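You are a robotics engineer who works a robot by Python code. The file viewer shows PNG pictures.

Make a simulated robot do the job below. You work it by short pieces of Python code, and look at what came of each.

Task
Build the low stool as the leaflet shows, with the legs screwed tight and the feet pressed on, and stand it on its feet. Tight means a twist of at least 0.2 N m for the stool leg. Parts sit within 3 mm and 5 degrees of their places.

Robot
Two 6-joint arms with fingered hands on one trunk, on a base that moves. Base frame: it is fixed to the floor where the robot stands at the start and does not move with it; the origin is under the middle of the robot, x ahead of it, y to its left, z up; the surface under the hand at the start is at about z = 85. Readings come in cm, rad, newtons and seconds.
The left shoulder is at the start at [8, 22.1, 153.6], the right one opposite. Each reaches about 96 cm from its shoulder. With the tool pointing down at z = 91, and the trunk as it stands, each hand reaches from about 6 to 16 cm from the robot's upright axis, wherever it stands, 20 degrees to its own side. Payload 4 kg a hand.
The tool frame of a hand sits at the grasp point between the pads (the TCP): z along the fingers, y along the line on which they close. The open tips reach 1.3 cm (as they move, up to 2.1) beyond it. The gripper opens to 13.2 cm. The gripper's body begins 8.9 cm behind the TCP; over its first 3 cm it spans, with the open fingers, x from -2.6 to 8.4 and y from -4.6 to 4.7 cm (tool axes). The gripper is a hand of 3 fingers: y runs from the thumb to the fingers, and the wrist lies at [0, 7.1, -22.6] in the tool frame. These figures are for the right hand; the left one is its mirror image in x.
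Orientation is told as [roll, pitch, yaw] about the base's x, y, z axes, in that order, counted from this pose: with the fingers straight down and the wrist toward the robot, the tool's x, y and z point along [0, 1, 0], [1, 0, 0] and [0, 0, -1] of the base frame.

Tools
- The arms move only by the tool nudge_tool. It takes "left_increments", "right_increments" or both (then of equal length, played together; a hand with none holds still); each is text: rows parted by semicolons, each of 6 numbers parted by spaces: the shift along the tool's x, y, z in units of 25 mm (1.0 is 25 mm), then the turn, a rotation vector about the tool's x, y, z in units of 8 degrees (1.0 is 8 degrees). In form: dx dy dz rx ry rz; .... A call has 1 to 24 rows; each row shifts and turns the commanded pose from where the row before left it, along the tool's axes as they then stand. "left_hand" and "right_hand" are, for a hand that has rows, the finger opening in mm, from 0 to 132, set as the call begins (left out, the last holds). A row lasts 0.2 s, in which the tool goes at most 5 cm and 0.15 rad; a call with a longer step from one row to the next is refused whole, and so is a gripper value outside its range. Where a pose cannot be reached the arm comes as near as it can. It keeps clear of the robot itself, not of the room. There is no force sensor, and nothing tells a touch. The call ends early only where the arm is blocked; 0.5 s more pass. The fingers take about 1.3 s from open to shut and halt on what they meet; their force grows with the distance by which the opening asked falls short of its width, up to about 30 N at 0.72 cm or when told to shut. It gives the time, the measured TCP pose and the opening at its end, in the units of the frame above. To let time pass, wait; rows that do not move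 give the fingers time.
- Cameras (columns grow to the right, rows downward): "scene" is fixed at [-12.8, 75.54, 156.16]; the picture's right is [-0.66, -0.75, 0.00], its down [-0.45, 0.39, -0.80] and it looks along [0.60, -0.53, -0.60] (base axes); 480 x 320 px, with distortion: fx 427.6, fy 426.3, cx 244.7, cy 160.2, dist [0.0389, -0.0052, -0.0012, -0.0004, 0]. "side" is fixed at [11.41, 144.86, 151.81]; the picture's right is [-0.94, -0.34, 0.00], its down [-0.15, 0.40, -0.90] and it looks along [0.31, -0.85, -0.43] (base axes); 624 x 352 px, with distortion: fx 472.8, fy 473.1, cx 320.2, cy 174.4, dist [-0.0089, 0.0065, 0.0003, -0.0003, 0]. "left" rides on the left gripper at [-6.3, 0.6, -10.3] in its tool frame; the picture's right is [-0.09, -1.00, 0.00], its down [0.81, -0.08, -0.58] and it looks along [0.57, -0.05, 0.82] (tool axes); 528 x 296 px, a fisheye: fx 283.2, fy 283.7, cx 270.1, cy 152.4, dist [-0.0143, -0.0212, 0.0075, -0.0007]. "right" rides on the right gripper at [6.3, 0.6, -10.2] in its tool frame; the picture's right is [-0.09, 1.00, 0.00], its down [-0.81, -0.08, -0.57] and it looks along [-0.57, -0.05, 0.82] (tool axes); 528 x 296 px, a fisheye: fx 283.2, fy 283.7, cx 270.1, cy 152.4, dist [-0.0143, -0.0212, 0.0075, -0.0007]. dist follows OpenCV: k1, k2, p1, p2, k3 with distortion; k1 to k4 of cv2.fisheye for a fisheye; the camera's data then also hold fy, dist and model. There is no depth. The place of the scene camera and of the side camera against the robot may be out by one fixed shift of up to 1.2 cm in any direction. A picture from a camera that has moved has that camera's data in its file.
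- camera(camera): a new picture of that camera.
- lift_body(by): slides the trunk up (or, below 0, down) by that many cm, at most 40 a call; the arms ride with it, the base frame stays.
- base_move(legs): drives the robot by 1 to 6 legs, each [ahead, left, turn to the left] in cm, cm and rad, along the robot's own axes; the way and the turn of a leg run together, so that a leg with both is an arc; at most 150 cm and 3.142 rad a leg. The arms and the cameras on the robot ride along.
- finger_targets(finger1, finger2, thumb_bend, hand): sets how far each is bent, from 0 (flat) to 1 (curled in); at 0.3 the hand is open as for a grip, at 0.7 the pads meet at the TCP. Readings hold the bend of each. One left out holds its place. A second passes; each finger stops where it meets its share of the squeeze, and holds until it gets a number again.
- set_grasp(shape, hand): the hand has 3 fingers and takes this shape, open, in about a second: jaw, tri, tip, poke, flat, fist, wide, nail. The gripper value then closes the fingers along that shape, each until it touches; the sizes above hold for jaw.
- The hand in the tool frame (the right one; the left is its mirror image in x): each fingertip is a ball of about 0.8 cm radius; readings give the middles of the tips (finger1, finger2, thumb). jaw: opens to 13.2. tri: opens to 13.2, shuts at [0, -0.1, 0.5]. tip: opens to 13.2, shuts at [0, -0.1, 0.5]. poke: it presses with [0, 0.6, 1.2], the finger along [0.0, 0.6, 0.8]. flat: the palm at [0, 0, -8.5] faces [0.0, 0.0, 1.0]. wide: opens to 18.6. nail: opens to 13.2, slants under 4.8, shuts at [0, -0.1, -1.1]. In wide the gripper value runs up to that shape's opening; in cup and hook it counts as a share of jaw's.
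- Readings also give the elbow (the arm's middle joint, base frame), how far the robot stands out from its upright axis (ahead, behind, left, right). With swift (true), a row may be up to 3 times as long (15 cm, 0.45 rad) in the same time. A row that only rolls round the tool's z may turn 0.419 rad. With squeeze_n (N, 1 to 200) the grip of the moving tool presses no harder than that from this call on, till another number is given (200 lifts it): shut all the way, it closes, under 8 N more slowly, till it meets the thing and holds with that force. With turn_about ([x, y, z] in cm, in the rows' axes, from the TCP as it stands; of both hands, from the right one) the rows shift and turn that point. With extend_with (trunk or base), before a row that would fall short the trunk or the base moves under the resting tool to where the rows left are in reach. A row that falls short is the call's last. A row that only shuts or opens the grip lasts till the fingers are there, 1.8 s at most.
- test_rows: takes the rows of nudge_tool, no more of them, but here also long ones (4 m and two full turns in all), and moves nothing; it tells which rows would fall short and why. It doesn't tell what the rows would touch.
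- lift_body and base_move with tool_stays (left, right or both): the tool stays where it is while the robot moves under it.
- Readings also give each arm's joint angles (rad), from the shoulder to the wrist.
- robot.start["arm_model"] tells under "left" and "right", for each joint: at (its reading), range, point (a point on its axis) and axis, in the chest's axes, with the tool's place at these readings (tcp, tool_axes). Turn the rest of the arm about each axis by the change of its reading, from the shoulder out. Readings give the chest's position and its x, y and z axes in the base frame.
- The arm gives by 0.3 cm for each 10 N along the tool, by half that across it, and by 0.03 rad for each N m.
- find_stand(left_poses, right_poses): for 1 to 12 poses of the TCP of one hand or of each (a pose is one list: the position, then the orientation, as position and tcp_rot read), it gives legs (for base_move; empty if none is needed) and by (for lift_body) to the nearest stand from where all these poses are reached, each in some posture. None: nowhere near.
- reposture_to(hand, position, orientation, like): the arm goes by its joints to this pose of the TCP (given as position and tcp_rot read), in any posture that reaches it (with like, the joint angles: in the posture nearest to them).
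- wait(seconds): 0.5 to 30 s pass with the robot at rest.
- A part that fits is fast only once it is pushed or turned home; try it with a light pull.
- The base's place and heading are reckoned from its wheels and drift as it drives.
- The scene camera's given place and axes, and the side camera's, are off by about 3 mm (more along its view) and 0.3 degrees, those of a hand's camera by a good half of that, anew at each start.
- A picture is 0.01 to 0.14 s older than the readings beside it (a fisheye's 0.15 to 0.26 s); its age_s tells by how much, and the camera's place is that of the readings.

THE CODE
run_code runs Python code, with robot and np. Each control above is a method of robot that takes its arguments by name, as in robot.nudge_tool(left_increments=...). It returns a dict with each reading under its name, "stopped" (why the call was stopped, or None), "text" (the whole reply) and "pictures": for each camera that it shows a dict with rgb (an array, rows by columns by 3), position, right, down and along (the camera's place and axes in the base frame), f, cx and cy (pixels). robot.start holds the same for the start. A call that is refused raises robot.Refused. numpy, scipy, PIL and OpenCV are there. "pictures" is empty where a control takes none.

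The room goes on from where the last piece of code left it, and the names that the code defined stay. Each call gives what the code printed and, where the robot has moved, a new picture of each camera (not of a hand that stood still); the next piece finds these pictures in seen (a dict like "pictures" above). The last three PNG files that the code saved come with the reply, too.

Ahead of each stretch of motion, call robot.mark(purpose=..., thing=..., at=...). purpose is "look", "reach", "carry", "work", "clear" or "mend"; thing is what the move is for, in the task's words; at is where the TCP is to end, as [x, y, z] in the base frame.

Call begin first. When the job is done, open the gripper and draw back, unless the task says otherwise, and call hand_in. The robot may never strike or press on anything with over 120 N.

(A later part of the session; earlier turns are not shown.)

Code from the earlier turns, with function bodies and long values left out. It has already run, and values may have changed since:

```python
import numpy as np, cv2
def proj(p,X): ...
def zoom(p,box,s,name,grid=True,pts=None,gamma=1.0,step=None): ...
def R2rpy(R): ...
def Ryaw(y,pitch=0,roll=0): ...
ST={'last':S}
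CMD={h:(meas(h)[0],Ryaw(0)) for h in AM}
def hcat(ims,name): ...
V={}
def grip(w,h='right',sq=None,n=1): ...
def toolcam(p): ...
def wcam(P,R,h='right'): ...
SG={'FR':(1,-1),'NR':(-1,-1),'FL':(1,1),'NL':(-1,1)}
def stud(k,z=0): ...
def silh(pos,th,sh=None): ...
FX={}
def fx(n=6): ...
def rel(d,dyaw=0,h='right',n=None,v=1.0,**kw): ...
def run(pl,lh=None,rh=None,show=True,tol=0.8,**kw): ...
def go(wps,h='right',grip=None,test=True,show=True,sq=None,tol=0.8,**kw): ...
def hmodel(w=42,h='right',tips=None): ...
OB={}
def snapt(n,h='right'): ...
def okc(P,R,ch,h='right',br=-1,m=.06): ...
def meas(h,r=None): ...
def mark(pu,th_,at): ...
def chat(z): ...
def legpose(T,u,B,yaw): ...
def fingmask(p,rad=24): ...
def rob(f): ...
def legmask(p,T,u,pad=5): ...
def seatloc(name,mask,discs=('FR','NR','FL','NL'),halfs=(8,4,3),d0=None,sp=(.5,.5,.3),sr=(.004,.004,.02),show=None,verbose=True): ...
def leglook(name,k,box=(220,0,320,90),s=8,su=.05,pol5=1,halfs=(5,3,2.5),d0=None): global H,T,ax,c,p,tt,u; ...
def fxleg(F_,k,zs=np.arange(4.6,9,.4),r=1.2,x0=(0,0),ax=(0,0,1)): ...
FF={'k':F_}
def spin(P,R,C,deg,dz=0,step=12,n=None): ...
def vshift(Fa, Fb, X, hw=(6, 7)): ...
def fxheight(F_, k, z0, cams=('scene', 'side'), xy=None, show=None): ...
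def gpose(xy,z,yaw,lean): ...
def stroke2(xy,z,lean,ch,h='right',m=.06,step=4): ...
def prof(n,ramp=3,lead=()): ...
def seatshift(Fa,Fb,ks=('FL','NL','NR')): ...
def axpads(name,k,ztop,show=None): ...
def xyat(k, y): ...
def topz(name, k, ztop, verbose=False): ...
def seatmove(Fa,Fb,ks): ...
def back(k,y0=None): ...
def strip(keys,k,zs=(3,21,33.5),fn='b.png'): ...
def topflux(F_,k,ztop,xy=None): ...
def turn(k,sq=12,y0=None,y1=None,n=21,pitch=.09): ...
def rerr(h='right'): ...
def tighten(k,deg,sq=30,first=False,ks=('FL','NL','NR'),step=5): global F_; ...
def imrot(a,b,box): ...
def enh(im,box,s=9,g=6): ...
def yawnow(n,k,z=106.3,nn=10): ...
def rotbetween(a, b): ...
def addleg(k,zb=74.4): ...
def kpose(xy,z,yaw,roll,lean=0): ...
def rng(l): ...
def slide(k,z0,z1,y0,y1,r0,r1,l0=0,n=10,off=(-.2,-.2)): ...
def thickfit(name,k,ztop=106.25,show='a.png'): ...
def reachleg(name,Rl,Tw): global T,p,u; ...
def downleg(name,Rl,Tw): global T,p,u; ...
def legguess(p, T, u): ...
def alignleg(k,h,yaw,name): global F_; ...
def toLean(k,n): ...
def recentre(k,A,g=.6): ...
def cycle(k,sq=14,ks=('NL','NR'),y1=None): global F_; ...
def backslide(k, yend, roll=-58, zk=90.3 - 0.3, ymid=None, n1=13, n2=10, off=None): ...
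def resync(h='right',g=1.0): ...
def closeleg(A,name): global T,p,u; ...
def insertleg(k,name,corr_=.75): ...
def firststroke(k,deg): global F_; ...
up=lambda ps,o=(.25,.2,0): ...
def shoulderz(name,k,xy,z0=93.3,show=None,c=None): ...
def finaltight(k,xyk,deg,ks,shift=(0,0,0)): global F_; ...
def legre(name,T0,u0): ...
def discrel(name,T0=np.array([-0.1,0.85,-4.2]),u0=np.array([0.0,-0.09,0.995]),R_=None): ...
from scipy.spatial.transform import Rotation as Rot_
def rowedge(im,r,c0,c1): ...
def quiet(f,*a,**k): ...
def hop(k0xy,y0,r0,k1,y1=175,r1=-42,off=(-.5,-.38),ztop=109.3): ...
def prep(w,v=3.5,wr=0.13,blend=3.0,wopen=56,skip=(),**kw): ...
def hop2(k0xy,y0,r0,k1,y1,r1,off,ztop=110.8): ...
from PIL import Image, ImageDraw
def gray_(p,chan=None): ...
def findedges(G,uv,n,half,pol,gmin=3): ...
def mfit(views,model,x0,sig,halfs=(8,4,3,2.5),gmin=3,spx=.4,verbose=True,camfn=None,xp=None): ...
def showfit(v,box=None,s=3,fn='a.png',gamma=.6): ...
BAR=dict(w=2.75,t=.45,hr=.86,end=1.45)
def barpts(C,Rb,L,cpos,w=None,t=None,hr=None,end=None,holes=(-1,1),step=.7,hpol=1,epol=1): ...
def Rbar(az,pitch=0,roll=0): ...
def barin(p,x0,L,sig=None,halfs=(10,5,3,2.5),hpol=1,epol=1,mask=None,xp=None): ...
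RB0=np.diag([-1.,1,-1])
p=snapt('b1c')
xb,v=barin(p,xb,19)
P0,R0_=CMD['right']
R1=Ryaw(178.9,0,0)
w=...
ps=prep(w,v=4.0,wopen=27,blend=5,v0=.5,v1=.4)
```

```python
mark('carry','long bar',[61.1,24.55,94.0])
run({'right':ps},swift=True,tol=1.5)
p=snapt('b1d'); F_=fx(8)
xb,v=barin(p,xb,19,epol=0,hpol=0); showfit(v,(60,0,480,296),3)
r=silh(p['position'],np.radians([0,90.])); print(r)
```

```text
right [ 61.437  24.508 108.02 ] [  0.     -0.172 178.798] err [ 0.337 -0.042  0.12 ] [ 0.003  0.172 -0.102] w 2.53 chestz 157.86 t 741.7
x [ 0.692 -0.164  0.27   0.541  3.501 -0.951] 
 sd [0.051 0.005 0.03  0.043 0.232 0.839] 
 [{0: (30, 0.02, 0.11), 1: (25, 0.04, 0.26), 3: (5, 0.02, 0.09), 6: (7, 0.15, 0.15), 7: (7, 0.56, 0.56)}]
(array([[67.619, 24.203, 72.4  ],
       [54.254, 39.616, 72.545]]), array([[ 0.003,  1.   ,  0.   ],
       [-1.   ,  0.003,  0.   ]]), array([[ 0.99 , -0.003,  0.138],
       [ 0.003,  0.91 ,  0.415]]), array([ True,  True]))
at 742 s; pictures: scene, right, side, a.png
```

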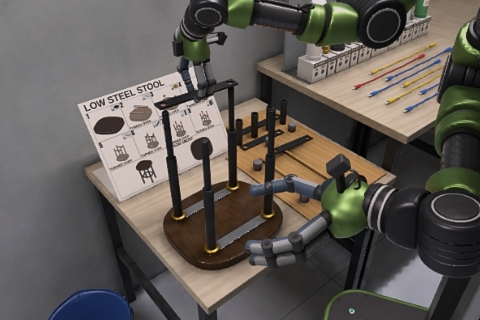

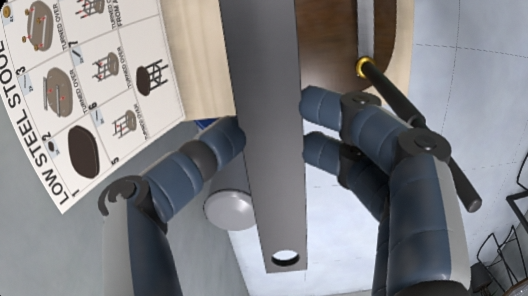

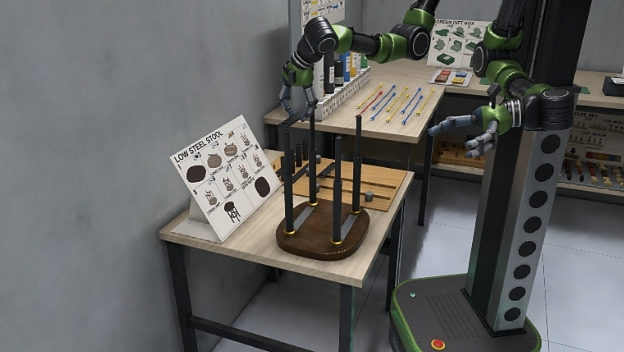

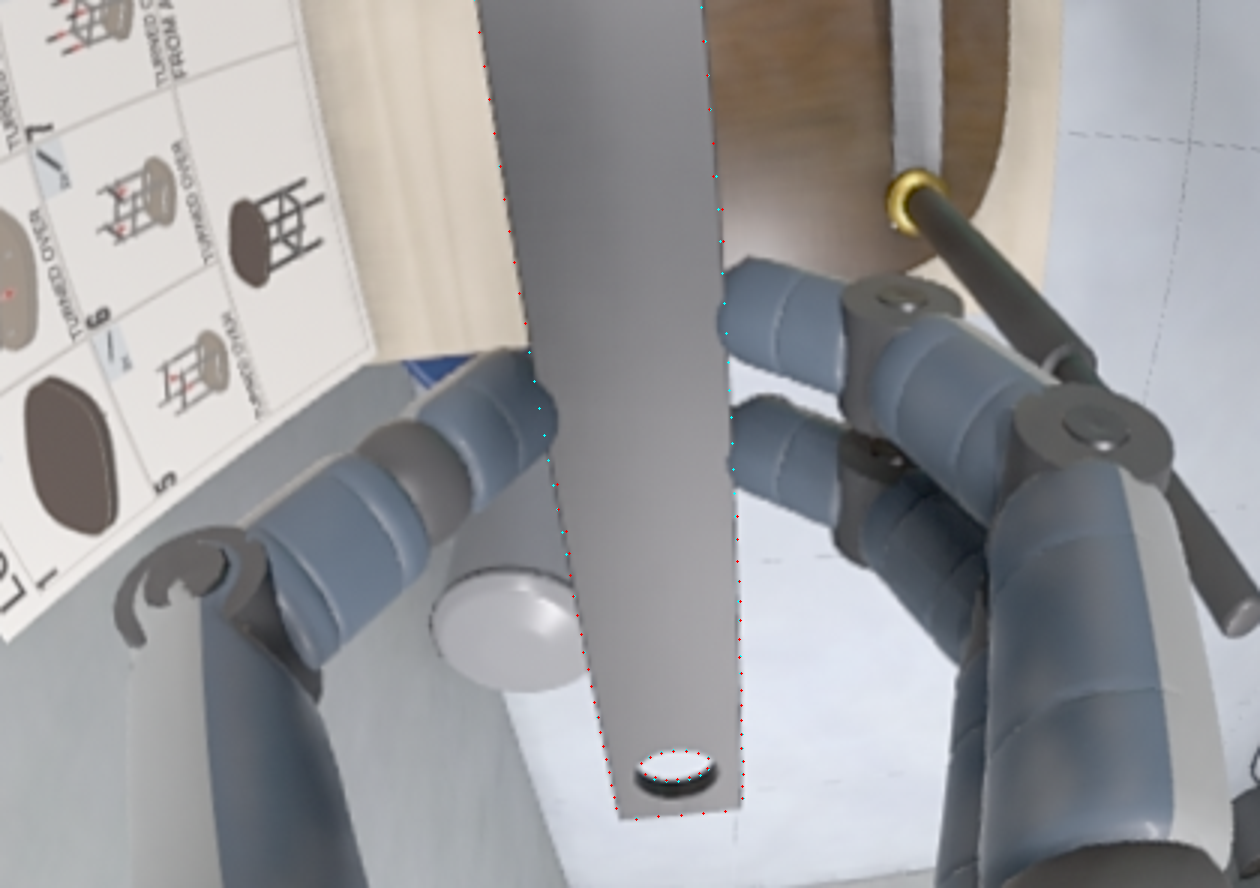

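```python
ZS=93.43; ZT=106.35
def stoolpts(cpos,legs=('FR','NR','FL','NL'),seat=True,ztop=None,zthin=(94.3,105.7),zthick=(76,92.6),tops=True,dz=.8,disc=False,rthin=.785):
    X=[];Tn=[];Ou=[];pol=[];kd=[];up=np.array([0,0,1.])
    for j,k in enumerate(legs):
        b=stud(k)*[1,1,0]; d=(cpos-b)[:2]; D=np.linalg.norm(d); d=d/D; e=np.array([-d[1],d[0]])
        for r,zr,kk in ((rthin,zthin,0),(1.2,zthick,1)):
            if zr is None: continue
            s=min(r/D,.99)
            for sg in (-1,1):
                n=np.r_[d*s+e*sg*np.sqrt(1-s*s),0]
                for z in np.arange(zr[0],zr[1],dz*(1+kk*.6)): X.append(b+n*r+up*z);Tn.append(up);Ou.append(n);pol.append(1 if kk==0 else 0);kd.append(10+10*list(SG).index(k)+kk)
        if tops:
            for th in np.radians([-50,-25,0,25,50]):
                n=np.r_[-d*np.cos(th)+e*np.sin(th),0]; X.append(b+n*(rthin-.06)+up*(ZT-.02));Tn.append(np.cross(up,n));Ou.append(n);pol.append(1);kd.append(10+10*list(SG).index(k)+2)
    if seat:
        Xs,Ts,Ns,ok=silh(cpos,np.radians(np.arange(0,360,4.)))
        X+=list(Xs);Tn+=list(Ts);Ou+=list(Ns);pol+=[1]*len(Xs);kd+=list(np.where(ok,9,-1))
    X=np.array(X);kd=np.array(kd)
    # hidden behind another leg
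    for k in SG:
        b=stud(k)[:2]; v=(cpos-X); a=v[:,:2]; t=np.sum((b-X[:,:2])*a,1)/np.sum(a*a,1); q=X+t[:,None]*v; dd=np.linalg.norm(q[:,:2]-b,axis=1)
        own=(kd>=10)&((kd-10)//10==list(SG).index(k))
        kd=np.where((~own)&(t>0)&(t<1)&(q[:,2]<ZT+.3)&(dd<np.where(q[:,2]<ZS+.3,1.2,.785)+.35),-1,kd)
    return X,np.array(Tn),np.array(Ou),np.array(pol),kd
def occl(cpos,X,kd,spheres):
    v=cpos-X; L=np.linalg.norm(v,axis=1); v=v/L[:,None]; kd=kd.copy()
    for s,r in spheres:
        t=np.sum((s-X)*v,1); d=np.linalg.norm(X+t[:,None]*v-s,axis=1); kd[(t>-r*.3)&(t<L)&(d<r)]=-1
    return kd
def behindbox(cpos,X,kd,C,Rb,half,m=.2):
    o=(X-C)@Rb; d=(cpos-X)@Rb; h=np.array(half)+m
    with np.errstate(divide='ignore',invalid='ignore'):
        t1=(-h-o)/d; t2=(h-o)/d
    lo=np.minimum(t1,t2).max(1); hi=np.maximum(t1,t2).min(1)
    return np.where((hi>np.maximum(lo,0))&(lo<1),-1,kd)
def catm(*ms): return tuple(np.concatenate([m[i] for m in ms]) for i in range(5))
def handsph(P,R,tips=None,w=27,h='right'):
    hm=hmodel(w,h,tips); 
    return [(P+R@np.array(a),r+.25) for a,r in zip(*hm)] if isinstance(hm,tuple) else [(P+R@np.array(a[0]),a[1]+.25) for a in hm]
hm=hmodel(27,'right'); print(type(hm),len(hm),np.shape(hm[0]))
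print(list(SG))
```

```text
<class 'numpy.ndarray'> 70 (4,)
['FR', 'NR', 'FL', 'NL']
at 742 s; pictures: none, as the robot has not moved
```

```python
def handsph(P,R,tips=None,w=27,h='right',m=.2):
    return [(P+R@a[:3],a[3]+m) for a in hmodel(w,h,tips)]
LO=dict(d=np.array([.45,.3,0.]),r=np.array([0,0,.45]))
def barjoint(p,F_,xb0,L,legs,sb=(.1,.1,.1,.3,1,1.5),show='a.png',halfs=(7,4,3,2.5),extra=(),zthin=(94.3,105.7),fixed=('scene','side')):
    P0,R0_=p['tcp']; ct=toolcam(p)
    def pose(x): return P0+x[6:9],Rot_.from_rotvec(np.radians(x[9:12])).as_matrix()@R0_
    def barw(x):
        P,R=pose(x); return P+R@x[:3],R@RB0@Rbar(*x[3:6])
    def camfn(x,c,iv):
        if iv==0:
            P,R=pose(x); c=dict(c); c['position']=P+R@ct['position']
            for k in ('right','down','along'): c[k]=R@ct[k]
            return c
        c=dict(c); o=x[12+2*(iv-1):14+2*(iv-1)]; c['position']=c['position']+c['right']*o[0]+c['down']*o[1]; return c
    x0=np.r_[xb0,LO['d'],LO['r'],0,0,0,0]
    C0,Rb0=barw(x0); sp=handsph(*pose(x0),np.array(p['tips']))+handsph(*meas('left'),None,100,'left',.6)
    KD={}
    def model(x,c,iv):
        C,Rb=barw(x); cp=c['position']
        b=barpts(C,Rb,L,cp,step=.4 if iv==0 else .6,hpol=0,epol=0)
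        if iv not in KD:
            s=stoolpts(cp,zthin=zthin); kd=behindbox(cp,s[0],s[4],C0-Rb0[:,2]*.22,Rb0,(L/2+1.55,1.39,.23),.12 if iv==0 else .35)
            for e in extra: kd=behindbox(cp,s[0],kd,*e)
            kb=b[4].copy()
            if iv: 
                kd=occl(cp,s[0],kd,sp); kb=occl(cp,b[0],kb,sp)
                for k in SG:   # bar edges seen against or behind a leg
                    lp=stud(k)[:2]; v=(cp-b[0]); a=v[:,:2]; t=np.sum((lp-b[0][:,:2])*a,1)/np.sum(a*a,1); q=b[0]+t[:,None]*v
                    kb=np.where((q[:,2]<ZT+.5)&(q[:,2]>73)&(np.linalg.norm(q[:,:2]-lp,axis=1)<np.where(q[:,2]<ZS+.3,1.5,1.1)),-1,kb)
            KD[iv]=(s[:4]+(kd,),kb<0)
        s,hid=KD[iv]
        return catm(b[:4]+(np.where(hid,-1,b[4]),),s)
    vs=[dict(p=p,c=ct,mask=fingmask(p,27))]+[dict(p=F_[k],c=FX[k],hs=.5,w=.7) for k in fixed]
    x,sd=mfit(vs,model,x0,np.r_[sb,.4,.4,.2,.25,.25,.4,.3,.3,.3,.3],halfs=halfs,camfn=camfn,verbose=False)
    C,Rb=barw(x); out={}
    for sg in (-1,1):
        h=C+Rb[:,0]*sg*L/2-Rb[:,2]*.45; k=min(legs,key=lambda k:np.linalg.norm(stud(k)[:2]-h[:2])); out[k]=h-np.r_[stud(k)[:2],ZT]
    print('bar in tool',np.round(x[:6],2),'true-read',np.round(x[6:12],2),'sd',np.round(sd[6:12],2),'fx',np.round(x[12:],2))
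    print('hole underside - leg top',{k:np.round(v,2).tolist() for k,v in out.items()},'bar pitch %.1f roll %.1f'%(np.degrees(np.arcsin(Rb[2,0])),np.degrees(np.arcsin(Rb[2,1]))))
    if show:
        ims=[showfit(vs[0],(200,0,500,296),3,None)]
        for v in vs[1:]:
            u_=proj(v['c'],C); ims.append(showfit(v,(int(u_[0]-48),int(max(u_[1]-25,0)),int(u_[0]+52),int(max(u_[1]-25,0))+110),8 if len(vs)==2 else 6,None))
        hcat(ims,show)
    return x,out,pose(x),(C,Rb),vs
x,out,tp,bw,vs=barjoint(p,F_,xb,19,('FR','FL'))
```

```text
bar in tool [ 0.65 -0.16  0.25  0.5   3.17 -2.87] true-read [ 0.36  0.41  0.01 -0.2  -0.18  0.48] sd [0.04 0.05 0.03 0.09 0.06 0.13] fx [-0.31 -0.11 -0.25  0.01]
hole underside - leg top {'FR': [0.26, 0.08, 0.49], 'FL': [0.27, 0.06, 1.47]} bar pitch 3.0 roll -2.9
at 742 s; pictures: none, as the robot has not moved
```

```python
import os
print(os.path.getmtime('a.png'))
def hc(ims,fn):
    W_=sum(i.width for i in ims);H_=max(i.height for i in ims);I=Image.new('RGB',(W_,H_));o=0
    for i in ims: I.paste(i,(o,0));o+=i.width
    I.save(fn)
C=bw[0]
ims=[showfit(vs[0],(200,0,500,296),3,None)]
for v in vs[1:]:
    u_=proj(v['c'],C); ims.append(showfit(v,(int(u_[0]-48),int(max(u_[1]-25,0)),int(u_[0]+52),int(max(u_[1]-25,0))+110),8,None))
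hc(ims[1:],'b.png'); ims[0].save('c.png')
```

```text
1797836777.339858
at 742 s; pictures: b.png, c.png
```

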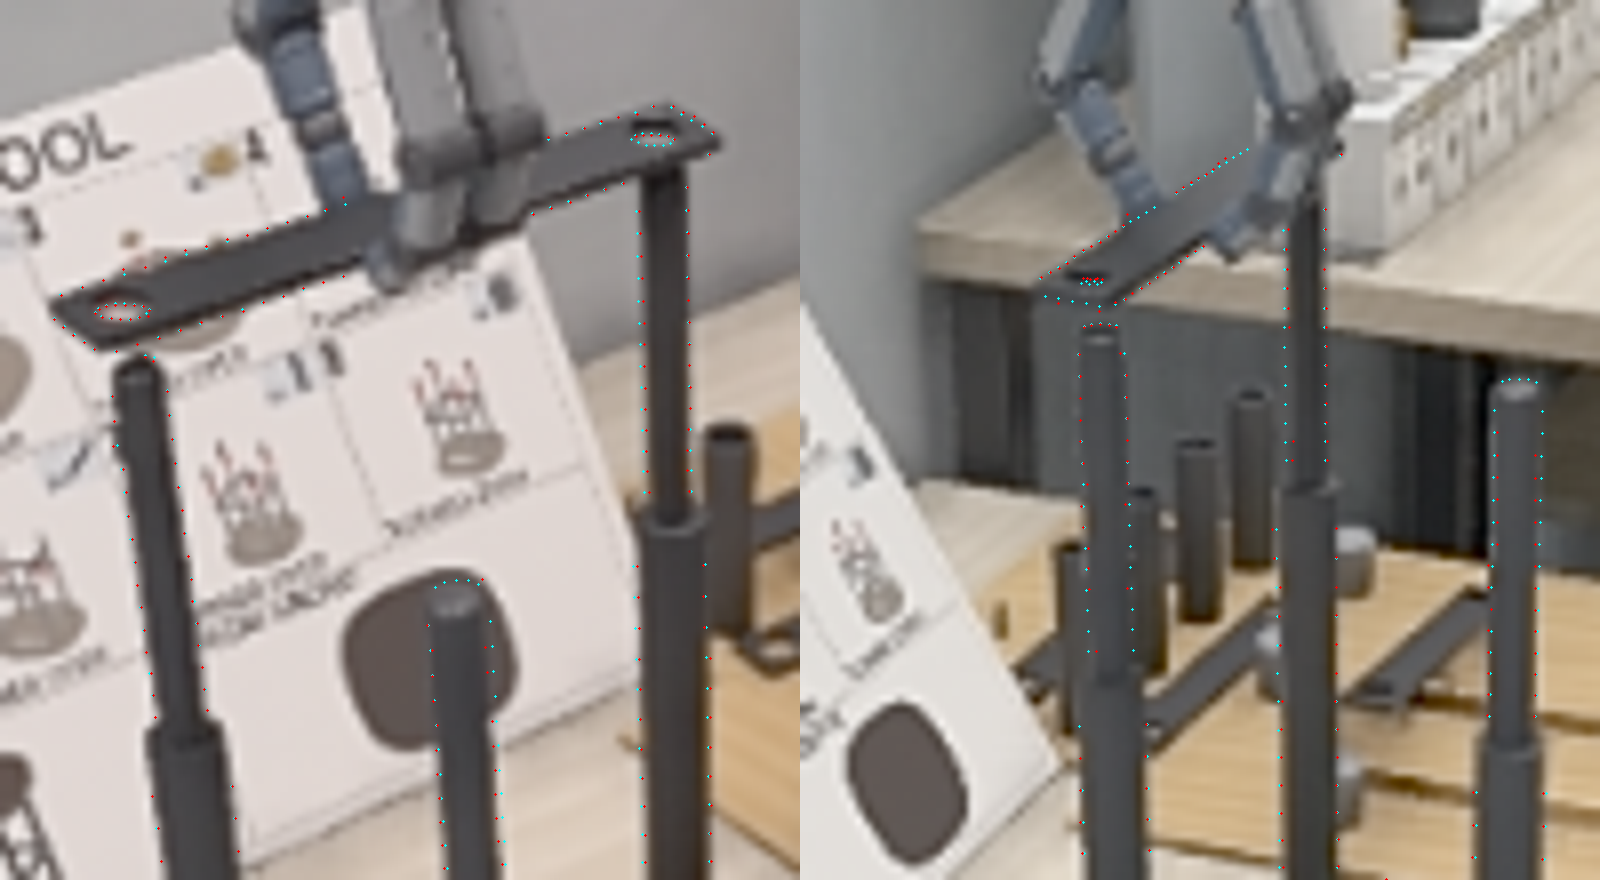

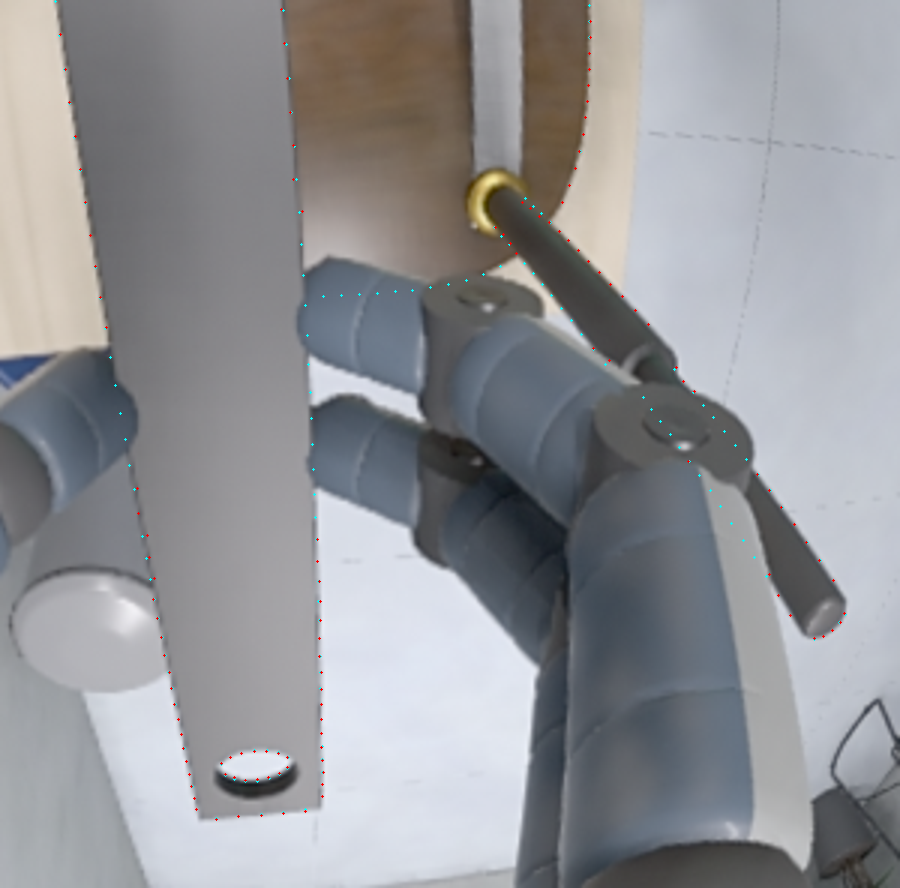

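```python
def blook(name,L,legs,show='b.png',**kw):
    global xb,x,out,tp,bw,vs,p,F_
    p=snapt(name); F_=fx(6)
    xb,v=quiet(barin,p,xb,L,epol=0,hpol=0)
    x,out,tp,bw,vs=barjoint(p,F_,xb,L,legs,show=None,**kw)
    LO['d']=x[6:9]*.7+LO['d']*.3
    if show:
        ims=[]
        for v in vs[1:]:
            u_=proj(v['c'],bw[0]); ims.append(showfit(v,(int(u_[0]-50),int(max(u_[1]-28,0)),int(u_[0]+50),int(max(u_[1]-28,0))+64),8,None))
        hc(ims,show)
    return out
rel([-0.1,-0.06,-0.28],v=.15)
blook('b1e',19,('FR','FL'))
```

```text
right [ 61.317  24.368 107.56 ] [  0.     -0.057 178.798] err [ 0.317 -0.122 -0.06 ] [ 0.001  0.057 -0.102] w 2.55 chestz 157.86 t 743.4
bar in tool [ 0.66 -0.22  0.21  0.6   1.67 -1.29] true-read [ 0.25  0.41  0.1  -0.05 -0.12  0.34] sd [0.04 0.05 0.03 0.09 0.06 0.12] fx [-0.31 -0.09 -0.26  0.04]
hole underside - leg top {'FR': [0.08, -0.09, 0.39], 'FL': [0.11, -0.1, 0.92]} bar pitch 1.6 roll -1.3
at 743 s; pictures: scene, side, b.png
```

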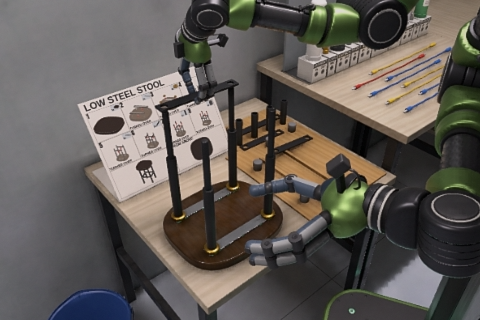

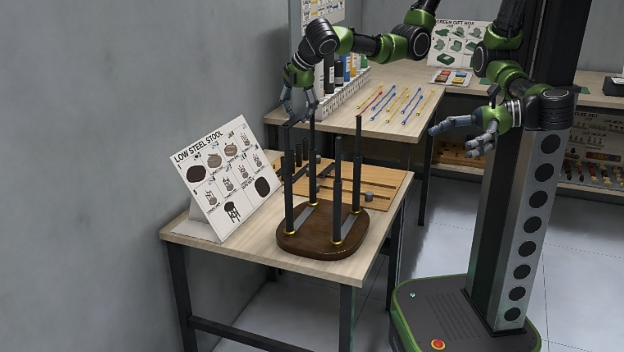

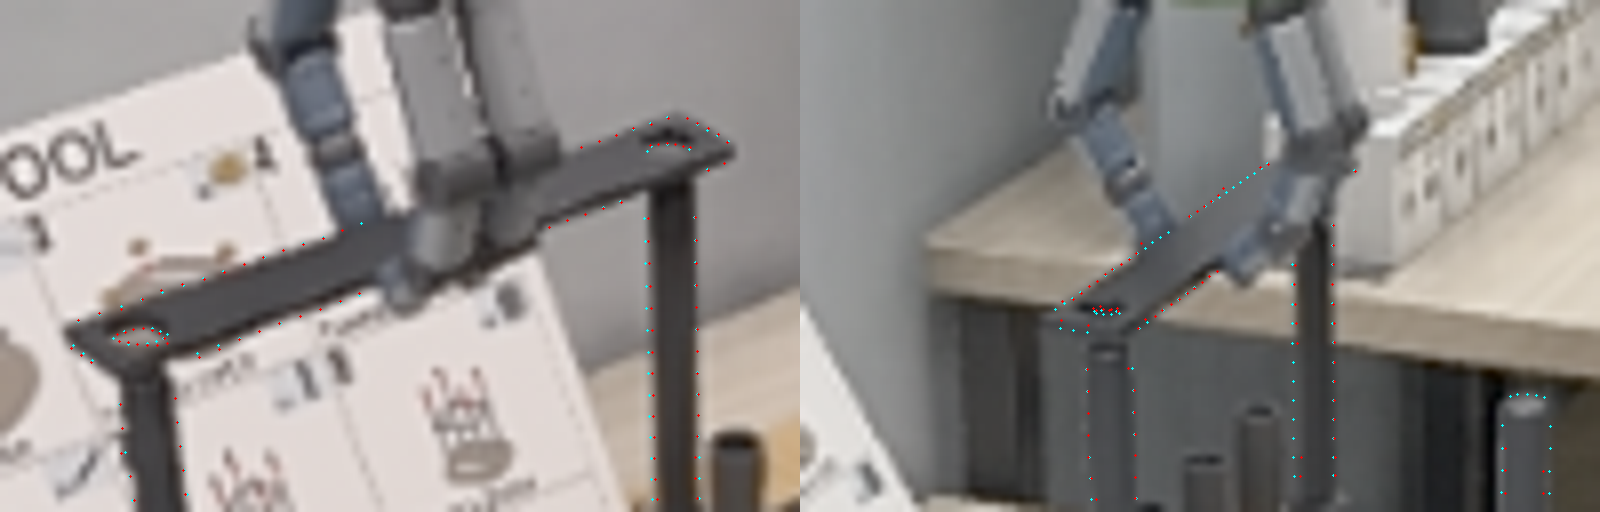

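```python
blook('b1f',19,('FR','FL'),show=None)
F_=fx(16)
ims=[]
for k,cam in (('FR','scene'),('FL','scene'),('FL','side')):
    t_=np.r_[stud(k)[:2],ZT]; v=vs[1 if cam=='scene' else 2]; c_=v['cfit']; u_=np.round(proj(c_,t_)).astype(int)
    ring_=[t_+[.785*np.cos(a),.785*np.sin(a),0] for a in np.linspace(0,6.28,13)]
    ims.append(zoom(F_[cam],(u_[0]-12,u_[1]-14,u_[0]+12,u_[1]+10),24,None,grid=False,pts=proj(c_,np.array(ring_)),gamma=.6))
hc(ims,'a.png')
hc([zoom(V['b1d'],(430,170,500,230),10,None,gamma=.6,grid=False),zoom(V['l4p'],(290,120,370,190),10,None,gamma=.5,grid=False)],'c.png')
```

```text
bar in tool [ 0.66 -0.22  0.21  0.6   1.67 -1.23] true-read [ 0.25  0.41  0.11 -0.06 -0.12  0.33] sd [0.04 0.05 0.03 0.09 0.06 0.12] fx [-0.31 -0.09 -0.26  0.04]
hole underside - leg top {'FR': [0.08, -0.09, 0.39], 'FL': [0.1, -0.1, 0.93]} bar pitch 1.6 roll -1.3
at 743 s; pictures: a.png, c.png
```

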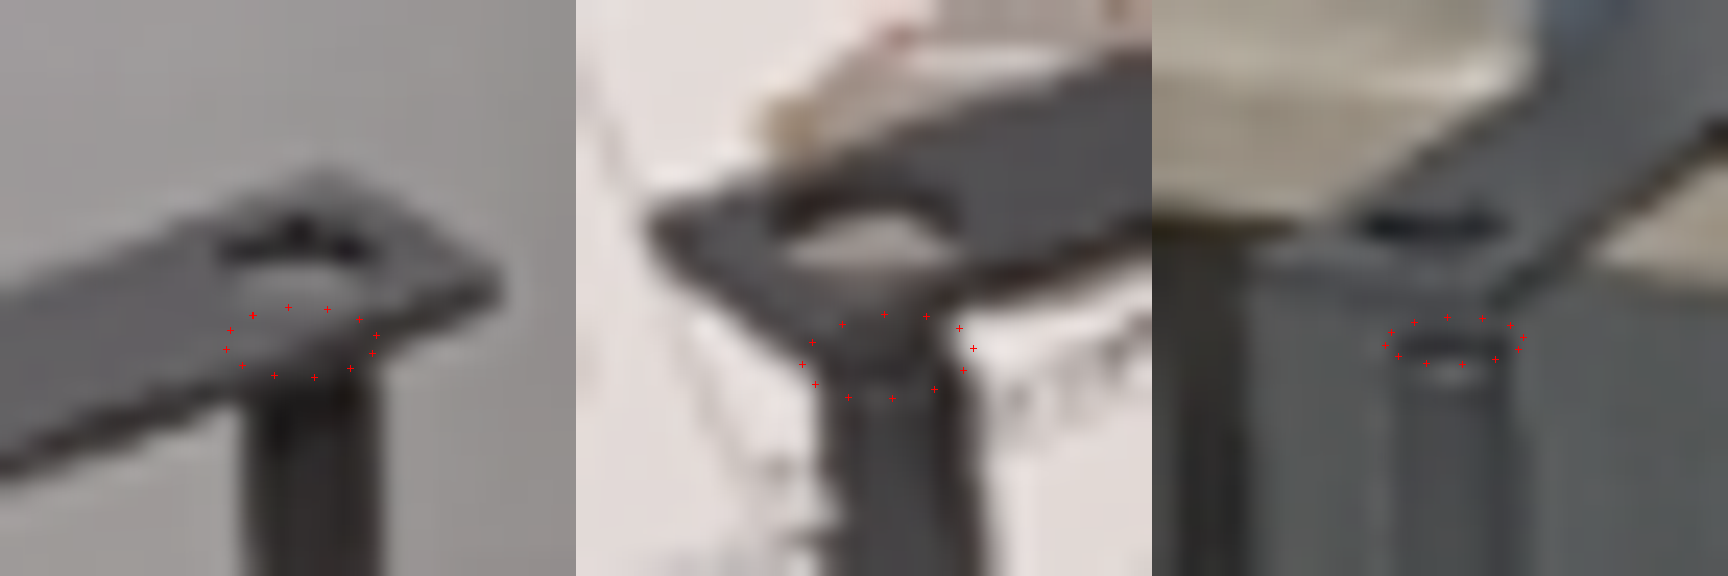

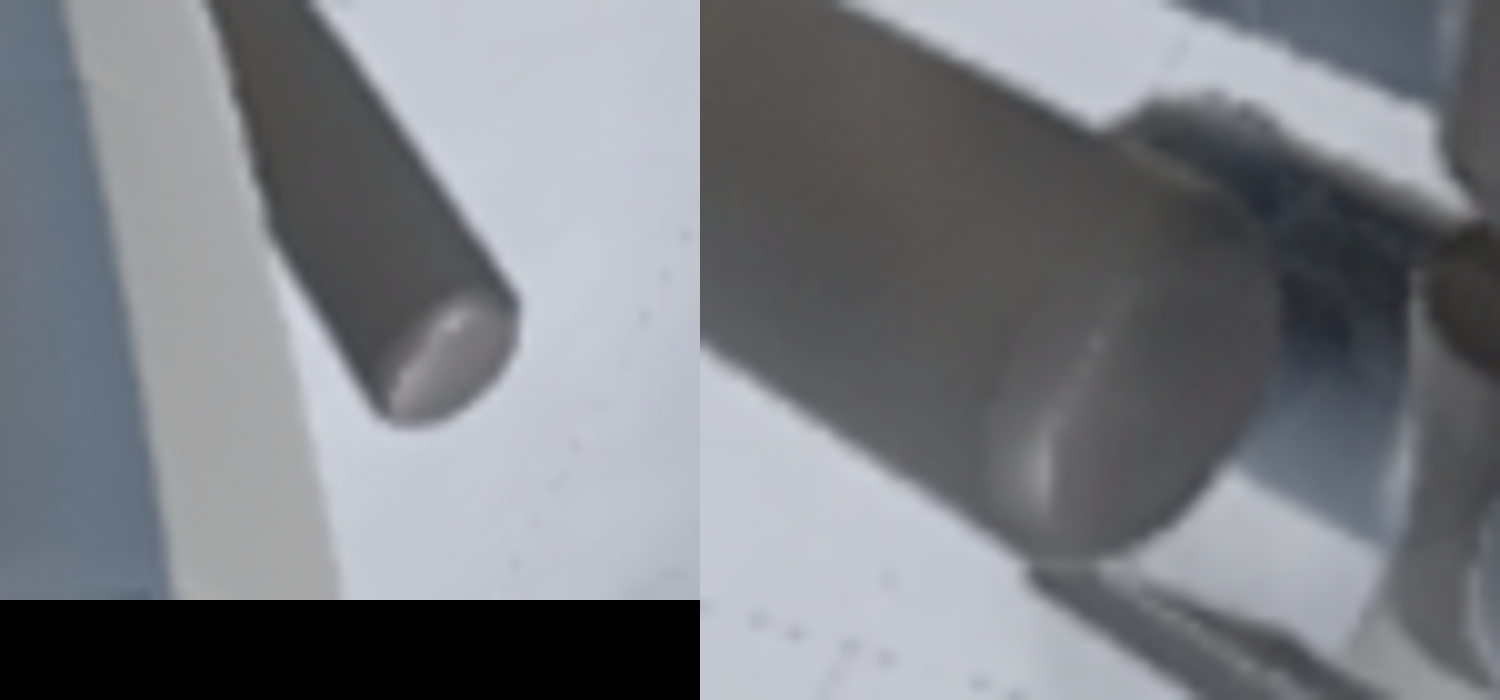

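```python
P0,R0_=CMD['right']
run({'right':[(P0+[-.05,.11,0],R0_),(P0+[-.06,.12,-.1],R0_),(P0+[-.06,.12,-.25],R0_),(P0+[-.06,.12,-.4],R0_)]})
blook('b1g',19,('FR','FL'))
```

```text
right [ 60.917  24.487 107.26 ] [  0.     -0.057 178.798] err [-0.023 -0.123  0.04 ] [ 0.001  0.057 -0.102] w 2.54 chestz 157.86 t 744.6
bar in tool [ 0.61 -0.23  0.24  0.59  1.73 -1.19] true-read [ 0.47  0.31 -0.02 -0.04 -0.06  0.42] sd [0.04 0.06 0.03 0.09 0.06 0.14] fx [-0.31 -0.09 -0.25  0.02]
hole underside - leg top {'FR': [-0.09, -0.03, -0.09], 'FL': [-0.09, -0.03, 0.48]} bar pitch 1.7 roll -1.2
at 745 s; pictures: scene, right, side, b.png
```

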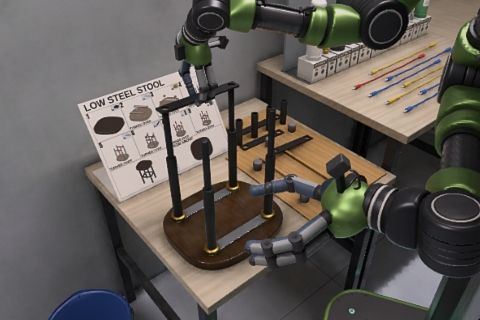

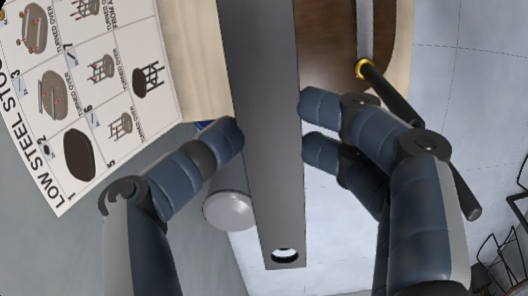

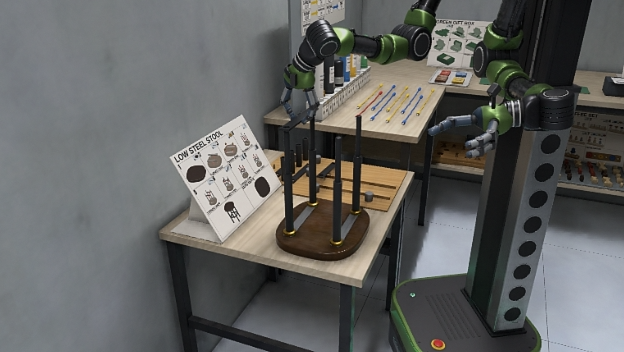

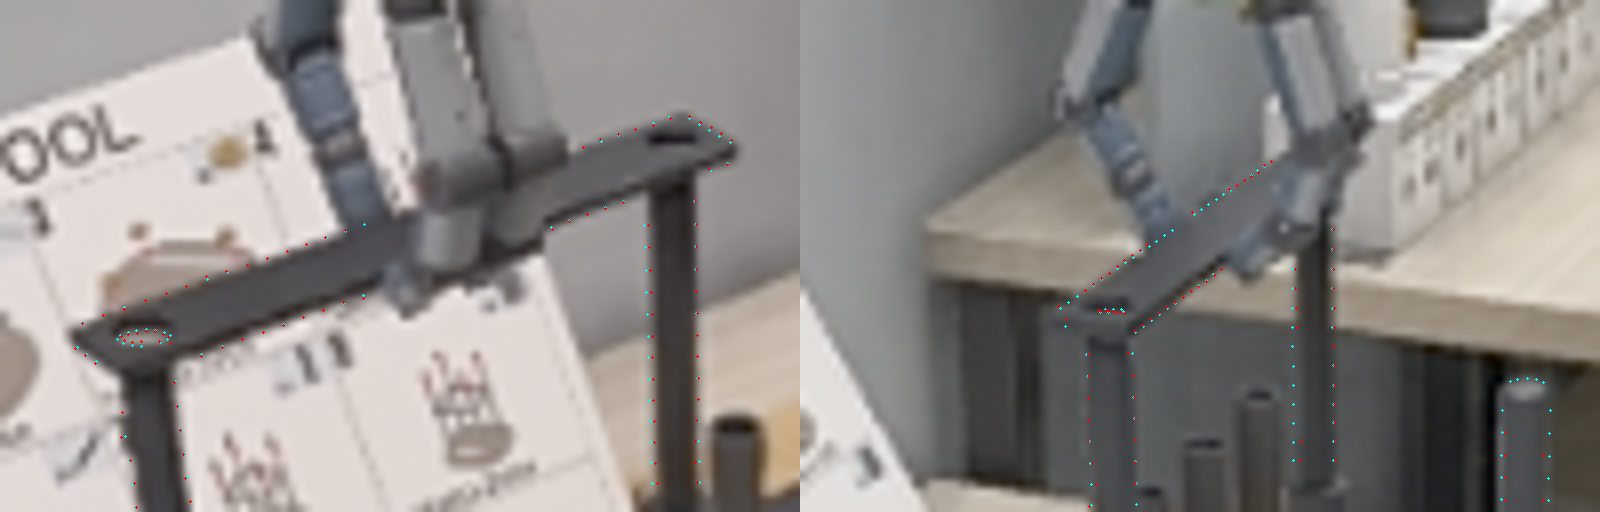

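```python
rel([.07,.04,-1.05],v=.25)
blook('b1h',19,('FR','FL'))
```

```text
right [ 61.077  24.408 106.19 ] [  0.     -0.172 178.798] err [ 0.067 -0.242  0.02 ] [ 0.003  0.172 -0.102] w 2.53 chestz 157.86 t 746.2
bar in tool [ 0.54 -0.22  0.29  0.55  2.46 -2.09] true-read [ 0.5   0.35  0.02  0.02 -0.06  0.61] sd [0.05 0.06 0.03 0.1  0.07 0.17] fx [-0.31 -0.09 -0.24  0.01]
hole underside - leg top {'FR': [0.13, 0.02, -1.3], 'FL': [0.08, -0.0, -0.47]} bar pitch 2.5 roll -2.0
at 746 s; pictures: scene, right, side, b.png
```

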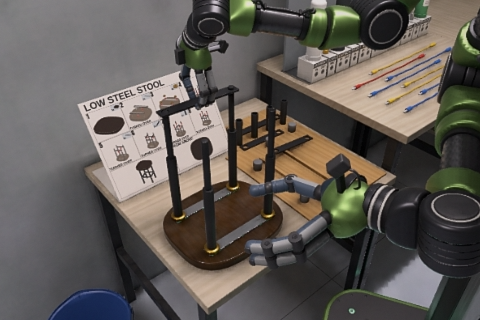

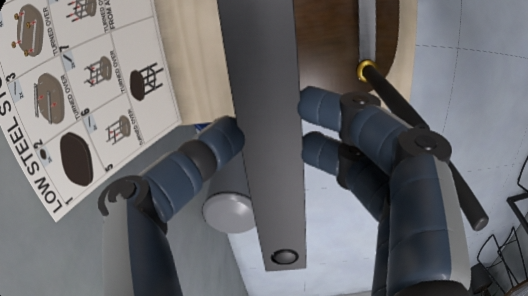

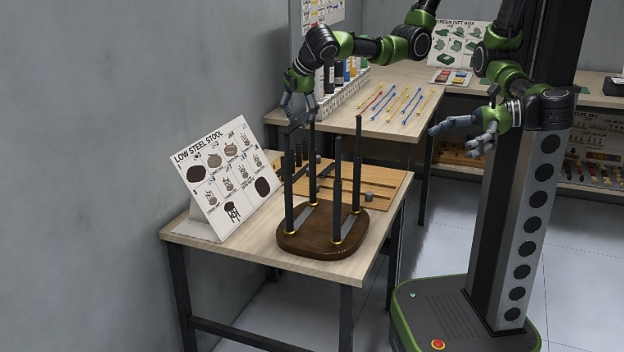

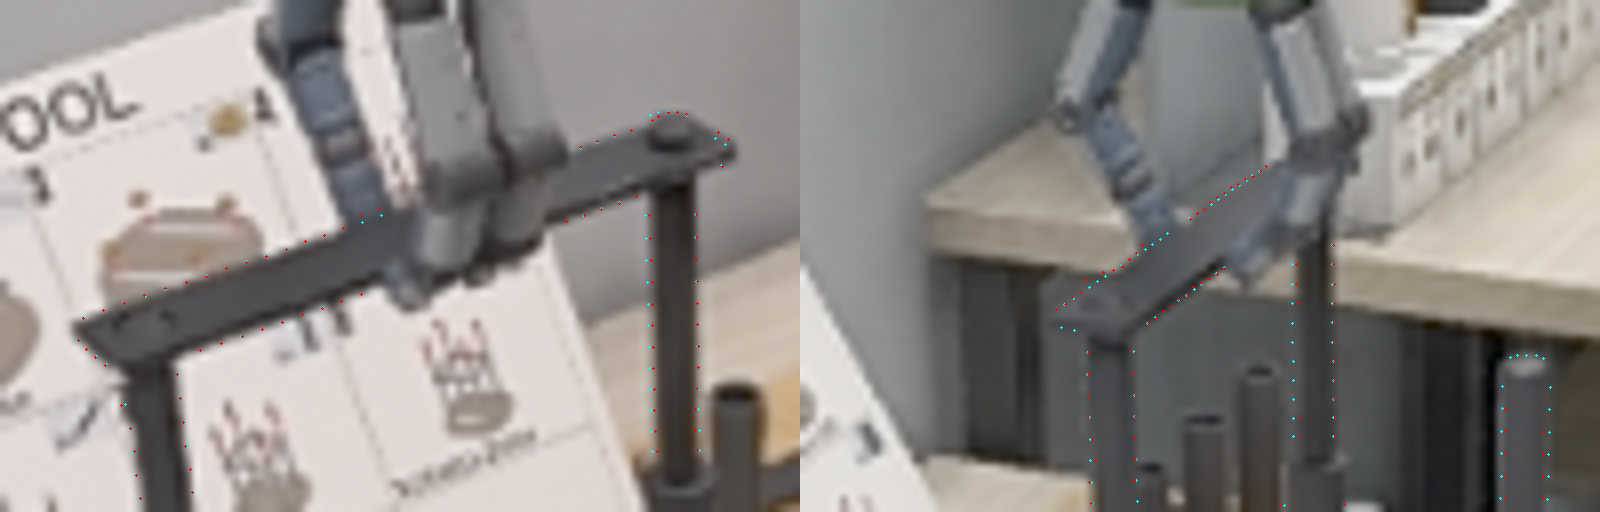

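```python
P0,R0_=CMD['right']
R1=Ryaw(178.9,0,2.3)
go([(P0+[-.03,-.03,-4],R1),(np.r_[P0[:2]+[-.03,-.06],94.25],R1)],v=1.4,v0=.4,v1=.25)
blook('b1i',19,('FR','FL'),zthin=(96,105.7))
```

```text
right [60.887 24.507 94.41 ] [  2.063   0.057 178.913] err [-0.093 -0.083  0.16 ] [ 0.236 -0.062  0.013] w 2.52 chestz 157.7 t 748.5
bar in tool [ 0.59 -0.23  0.26  0.56  3.94 -0.93] true-read [ 0.57  0.28 -0.05 -0.08  0.    0.64] sd [0.03 0.04 0.03 0.1  0.06 0.15] fx [-0.31 -0.16 -0.24 -0.04]
hole underside - leg top {'FR': [0.03, -0.02, -12.97], 'FL': [-0.07, -0.03, -12.37]} bar pitch 1.8 roll -1.0
at 749 s; pictures: scene, right, side, b.png
```

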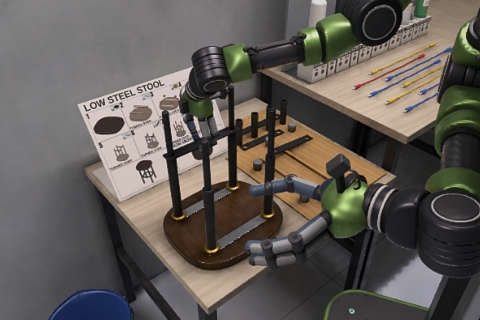

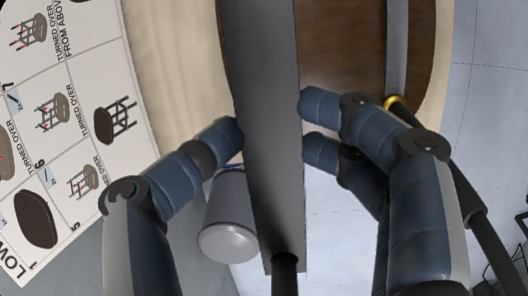

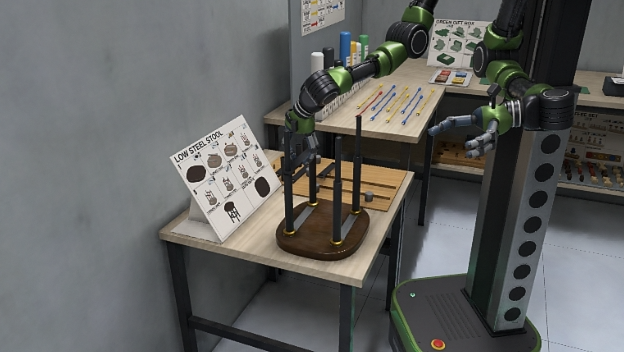

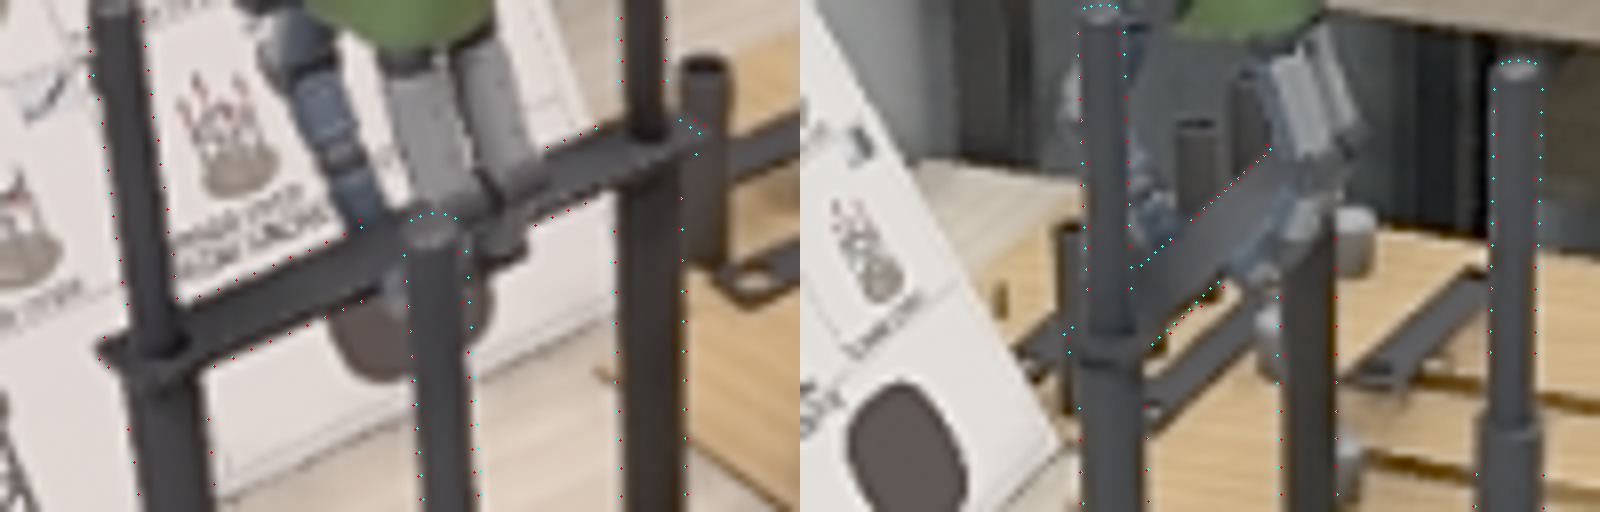

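```python
for k,p_ in V.items():
    if 'tips' in p_ and np.array(p_['tips'])[:,2].min()<0.0: print(k,p_.get('cam'),np.round(p_['tcp'][0],2),np.round(np.degrees(R2rpy(p_['tcp'][1])),0),p_['tips'])
print(list(FF.keys())[:40])
```

```text
L_curl left [16.85 49.95 77.49] [-76.  -0. 138.] [[-1.24, 9.43, -0.64], [1.18, 10.18, -1.1], [0.02, 0.84, -0.52]]
e4_pre right [ 52.09 -22.34  74.78] [ -0.  11. 125.] [[1.13, -0.51, -0.49], [-1.18, -0.58, -0.53], [0.01, -6.79, 0.4]]
e4_at right [ 52.15 -22.2   70.97] [ -0.  12. 125.] [[1.17, -0.61, -0.65], [-1.19, -0.62, -0.67], [-0.03, -7.01, 0.39]]
e4_grip right [ 52.46 -22.46  70.93] [ -0.  12. 125.] [[1.21, -0.51, -0.53], [-1.16, -0.51, -0.53], [0.0, -5.25, 0.35]]
e4_grip2 right [ 52.64 -22.5   70.98] [ -0.  10. 125.] [[1.21, -0.51, -0.53], [-1.23, -0.48, -0.49], [0.0, -5.25, 0.35]]
e4_up right [ 52.34 -22.5   72.3 ] [ -0.  10. 125.] [[1.22, -0.51, -0.44], [-1.21, -0.29, -0.4], [-0.02, -4.74, 0.5]]
f4_pre right [ 54.13 -20.08  71.52] [ 0. 15. 90.] [[1.11, -1.2, -1.32], [-1.2, -1.26, -1.32], [0.04, -7.27, 0.5]]
f4_edge right [ 54.1  -25.49  70.26] [ 0. 10. 90.] [[1.11, -1.2, -1.32], [-1.15, -1.22, -1.43], [-0.05, -7.38, 0.36]]
f4_edge2 right [ 54.15 -25.89  70.11] [ 0. 10. 90.] [[1.25, -1.11, -1.41], [-1.23, -1.24, -1.32], [-0.05, -7.38, 0.36]]
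h3_pre right [ 55.73 -20.08  75.3 ] [  0.  -3. 123.] [[1.22, -0.23, -0.34], [-1.16, -0.3, -0.31], [-0.05, -7.38, 0.36]]
h3_at right [ 56.55 -19.4   73.05] [  0.  -2. 123.] [[1.22, -0.23, -0.34], [-1.16, -0.3, -0.31], [-0.05, -7.38, 0.36]]
h3_cor right [ 34.23 -20.86  73.05] [ -0.  -2. 128.] [[1.22, -0.23, -0.34], [-1.16, -0.3, -0.31], [-0.04, -7.46, 0.26]]
h3_cor2 right [ 31.04 -24.47  73.13] [ -0.  -2. 151.] [[1.22, -0.23, -0.34], [-1.16, -0.3, -0.31], [0.05, -7.47, 0.39]]
h3_hov right [ 35.31 -26.44  72.8 ] [  3.  10. 152.] [[1.22, -0.23, -0.34], [-1.16, -0.3, -0.31], [0.0, -6.55, 0.38]]
h3_hov2 right [ 34.4  -26.19  72.48] [  3.  10. 148.] [[1.22, -0.23, -0.34], [-1.16, -0.3, -0.31], [0.0, -6.55, 0.38]]
h3_at2 right [ 35.18 -26.47  70.96] [  3.   9. 148.] [[1.22, -0.23, -0.34], [-1.16, -0.3, -0.31], [0.0, -6.55, 0.38]]
h3_grip right [ 35.42 -26.8   71.01] [  3.   9. 148.] [[1.22, -0.23, -0.34], [-1.1, -0.22, -0.3], [-0.05, -5.23, 0.57]]
h3_grip2 right [ 35.37 -26.72  70.86] [  2.  11. 148.] [[1.22, -0.23, -0.34], [-1.19, -0.28, -0.23], [0.06, -5.03, 0.51]]
h3_up right [ 36.48 -25.03  72.38] [  3.  11. 148.] [[1.18, -0.35, -0.3], [-1.2, -0.17, -0.18], [-0.07, -4.74, 0.38]]
h3_up2 right [ 36.56 -25.06  72.52] [  2.  11. 148.] [[1.18, -0.35, -0.3], [-1.2, -0.17, -0.18], [-0.07, -4.74, 0.38]]
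h3_h1 right [43.92 15.38 78.08] [  2.  11. 148.] [[1.18, -0.35, -0.3], [-1.2, -0.17, -0.18], [-0.07, -4.74, 0.38]]
h3_h2 right [44.01 14.3  77.31] [  8.   8. 169.] [[1.18, -0.35, -0.3], [-1.2, -0.17, -0.18], [-0.07, -4.74, 0.38]]
h3_h3 right [44.22 14.5  76.25] [  8.   8. 169.] [[1.29, -0.24, -0.36], [-1.12, -0.09, -0.25], [0.02, -4.64, 0.35]]
h3_h4 right [44.36 14.64 75.69] [ 20.   2. 174.] [[1.19, -0.13, -0.25], [-1.22, 0.0, -0.09], [-0.03, -4.61, 0.5]]
['k', 'l', 'm', 'o', 'p', 'q', 'sc_FR_1', 'sc_FR_2', 'sc_FR_3', 'sc_FR_4', 'sc_FR_5', 'sc_FR_6', 't8', 'u0', 'l2i', 'sc_FL_1', 'sc_FL_2', 'sc_FL_3', 'sc_FL_4', 'sc_FL_5', 'x', 'l3k', 'sc_NL_1', 'sc_NL_2', 'sc_NL_3', 'sc_NL_4', 'sc_NL_5', 'sc_NR_1', 'sc_NR_2', 'sc_NR_3', 'sc_NR_4', 'sc_NR_5']
at 749 s; pictures: none, as the robot has not moved
```

```python
print(ST['last']['text'])
def scan(P,R,zs=range(100,160,5)):
    o=''
    for z in zs:
        q=okc(np.array(P,float),R,chat(z),'right')
        o+=' %d:%s'%(z,'--' if q is None else '%.2f'%q[3])
    return o
for nm,P,R in [('b4 y0',(84.9,-15.4,70.7),Ryaw(-1)),('b4 hover',(84.9,-15.4,85),Ryaw(-1)),('near y0',(46.7,24,108),Ryaw(0)),('near y0 low',(46.7,24,94),Ryaw(0)),('near 180',(46.7,24,108),Ryaw(180)),('b2',(66.5,-16.4,72.2),Ryaw(179)),('b2 0',(66.5,-16.4,72.2),Ryaw(-1))]:
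    print(nm,scan(P,R))
```

```text
clock: 748.5
left_position: [17.17, 45.88, 114.51]
left_tcp_rot: [-1.325, -0.001, 2.399]
left_width: 9.94
left_shape: jaw
left_bend: [0.4, 0.39, 0.4]
left_fingertips: [[-1.19, 5.82, 0.46], [1.18, 5.82, 0.56], [-0.05, -5.88, 0.44]]
left_joint angles: [1.475, -0.532, 0.0, 2.108, 1.379, -1.868, 0.105]
left_elbow: [11.01, 2.88, 123.47]
right_position: [61.17, 24.19, 94.41]
right_tcp_rot: [0.036, 0.001, 3.12]
right_width: 2.52
right_shape: jaw
right_bend: [0.65, 0.65, 0.61]
right_fingertips: [[1.17, 1.71, 0.52], [-1.28, 1.76, 0.52], [-0.01, -2.2, 0.37]]
right_joint angles: [-0.511, 0.478, 0.0, 0.93, -0.681, -1.138, -1.899]
right_elbow: [36.87, -3.4, 126.39]
right joints allow a turn about the tool's z of: [0.698, -0.698]
trunk travel left (down, up): [-83.2, 0.8]
robot x, y, heading: [8.16, -5.39, 0.508]
stands out: [67.0, 29.0, 47.6, 31.7]
chest position: [8.62, -5.4, 157.7]
chest axes: [[0.8718, 0.4899, -0.0021], [-0.4899, 0.8718, -0.0007], [0.0015, 0.0017, 1.0]]
b4 y0  100:-- 105:-- 110:-- 115:-- 120:-- 125:-- 130:-- 135:-- 140:-- 145:-- 150:-- 155:--
b4 hover  100:-- 105:-- 110:-- 115:-- 120:-- 125:-- 130:-- 135:-- 140:-- 145:-- 150:-- 155:--
near y0  100:-- 105:-- 110:-- 115:-- 120:-- 125:-- 130:-- 135:-- 140:-- 145:-- 150:-- 155:--
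near y0 low  100:-- 105:-- 110:-- 115:-- 120:-- 125:-- 130:-- 135:-- 140:-- 145:-- 150:-- 155:1.09
near 180  100:-- 105:-- 110:-- 115:-- 120:-- 125:-- 130:-- 135:-- 140:-- 145:1.86 150:1.79 155:1.71
b2  100:-- 105:-- 110:-- 115:-- 120:-- 125:-- 130:-- 135:-- 140:1.55 145:1.35 150:1.11 155:0.78
b2 0  100:-- 105:-- 110:-- 115:-- 120:-- 125:-- 130:-- 135:-- 140:-- 145:0.75 150:-- 155:--
at 749 s; pictures: none, as the robot has not moved
```

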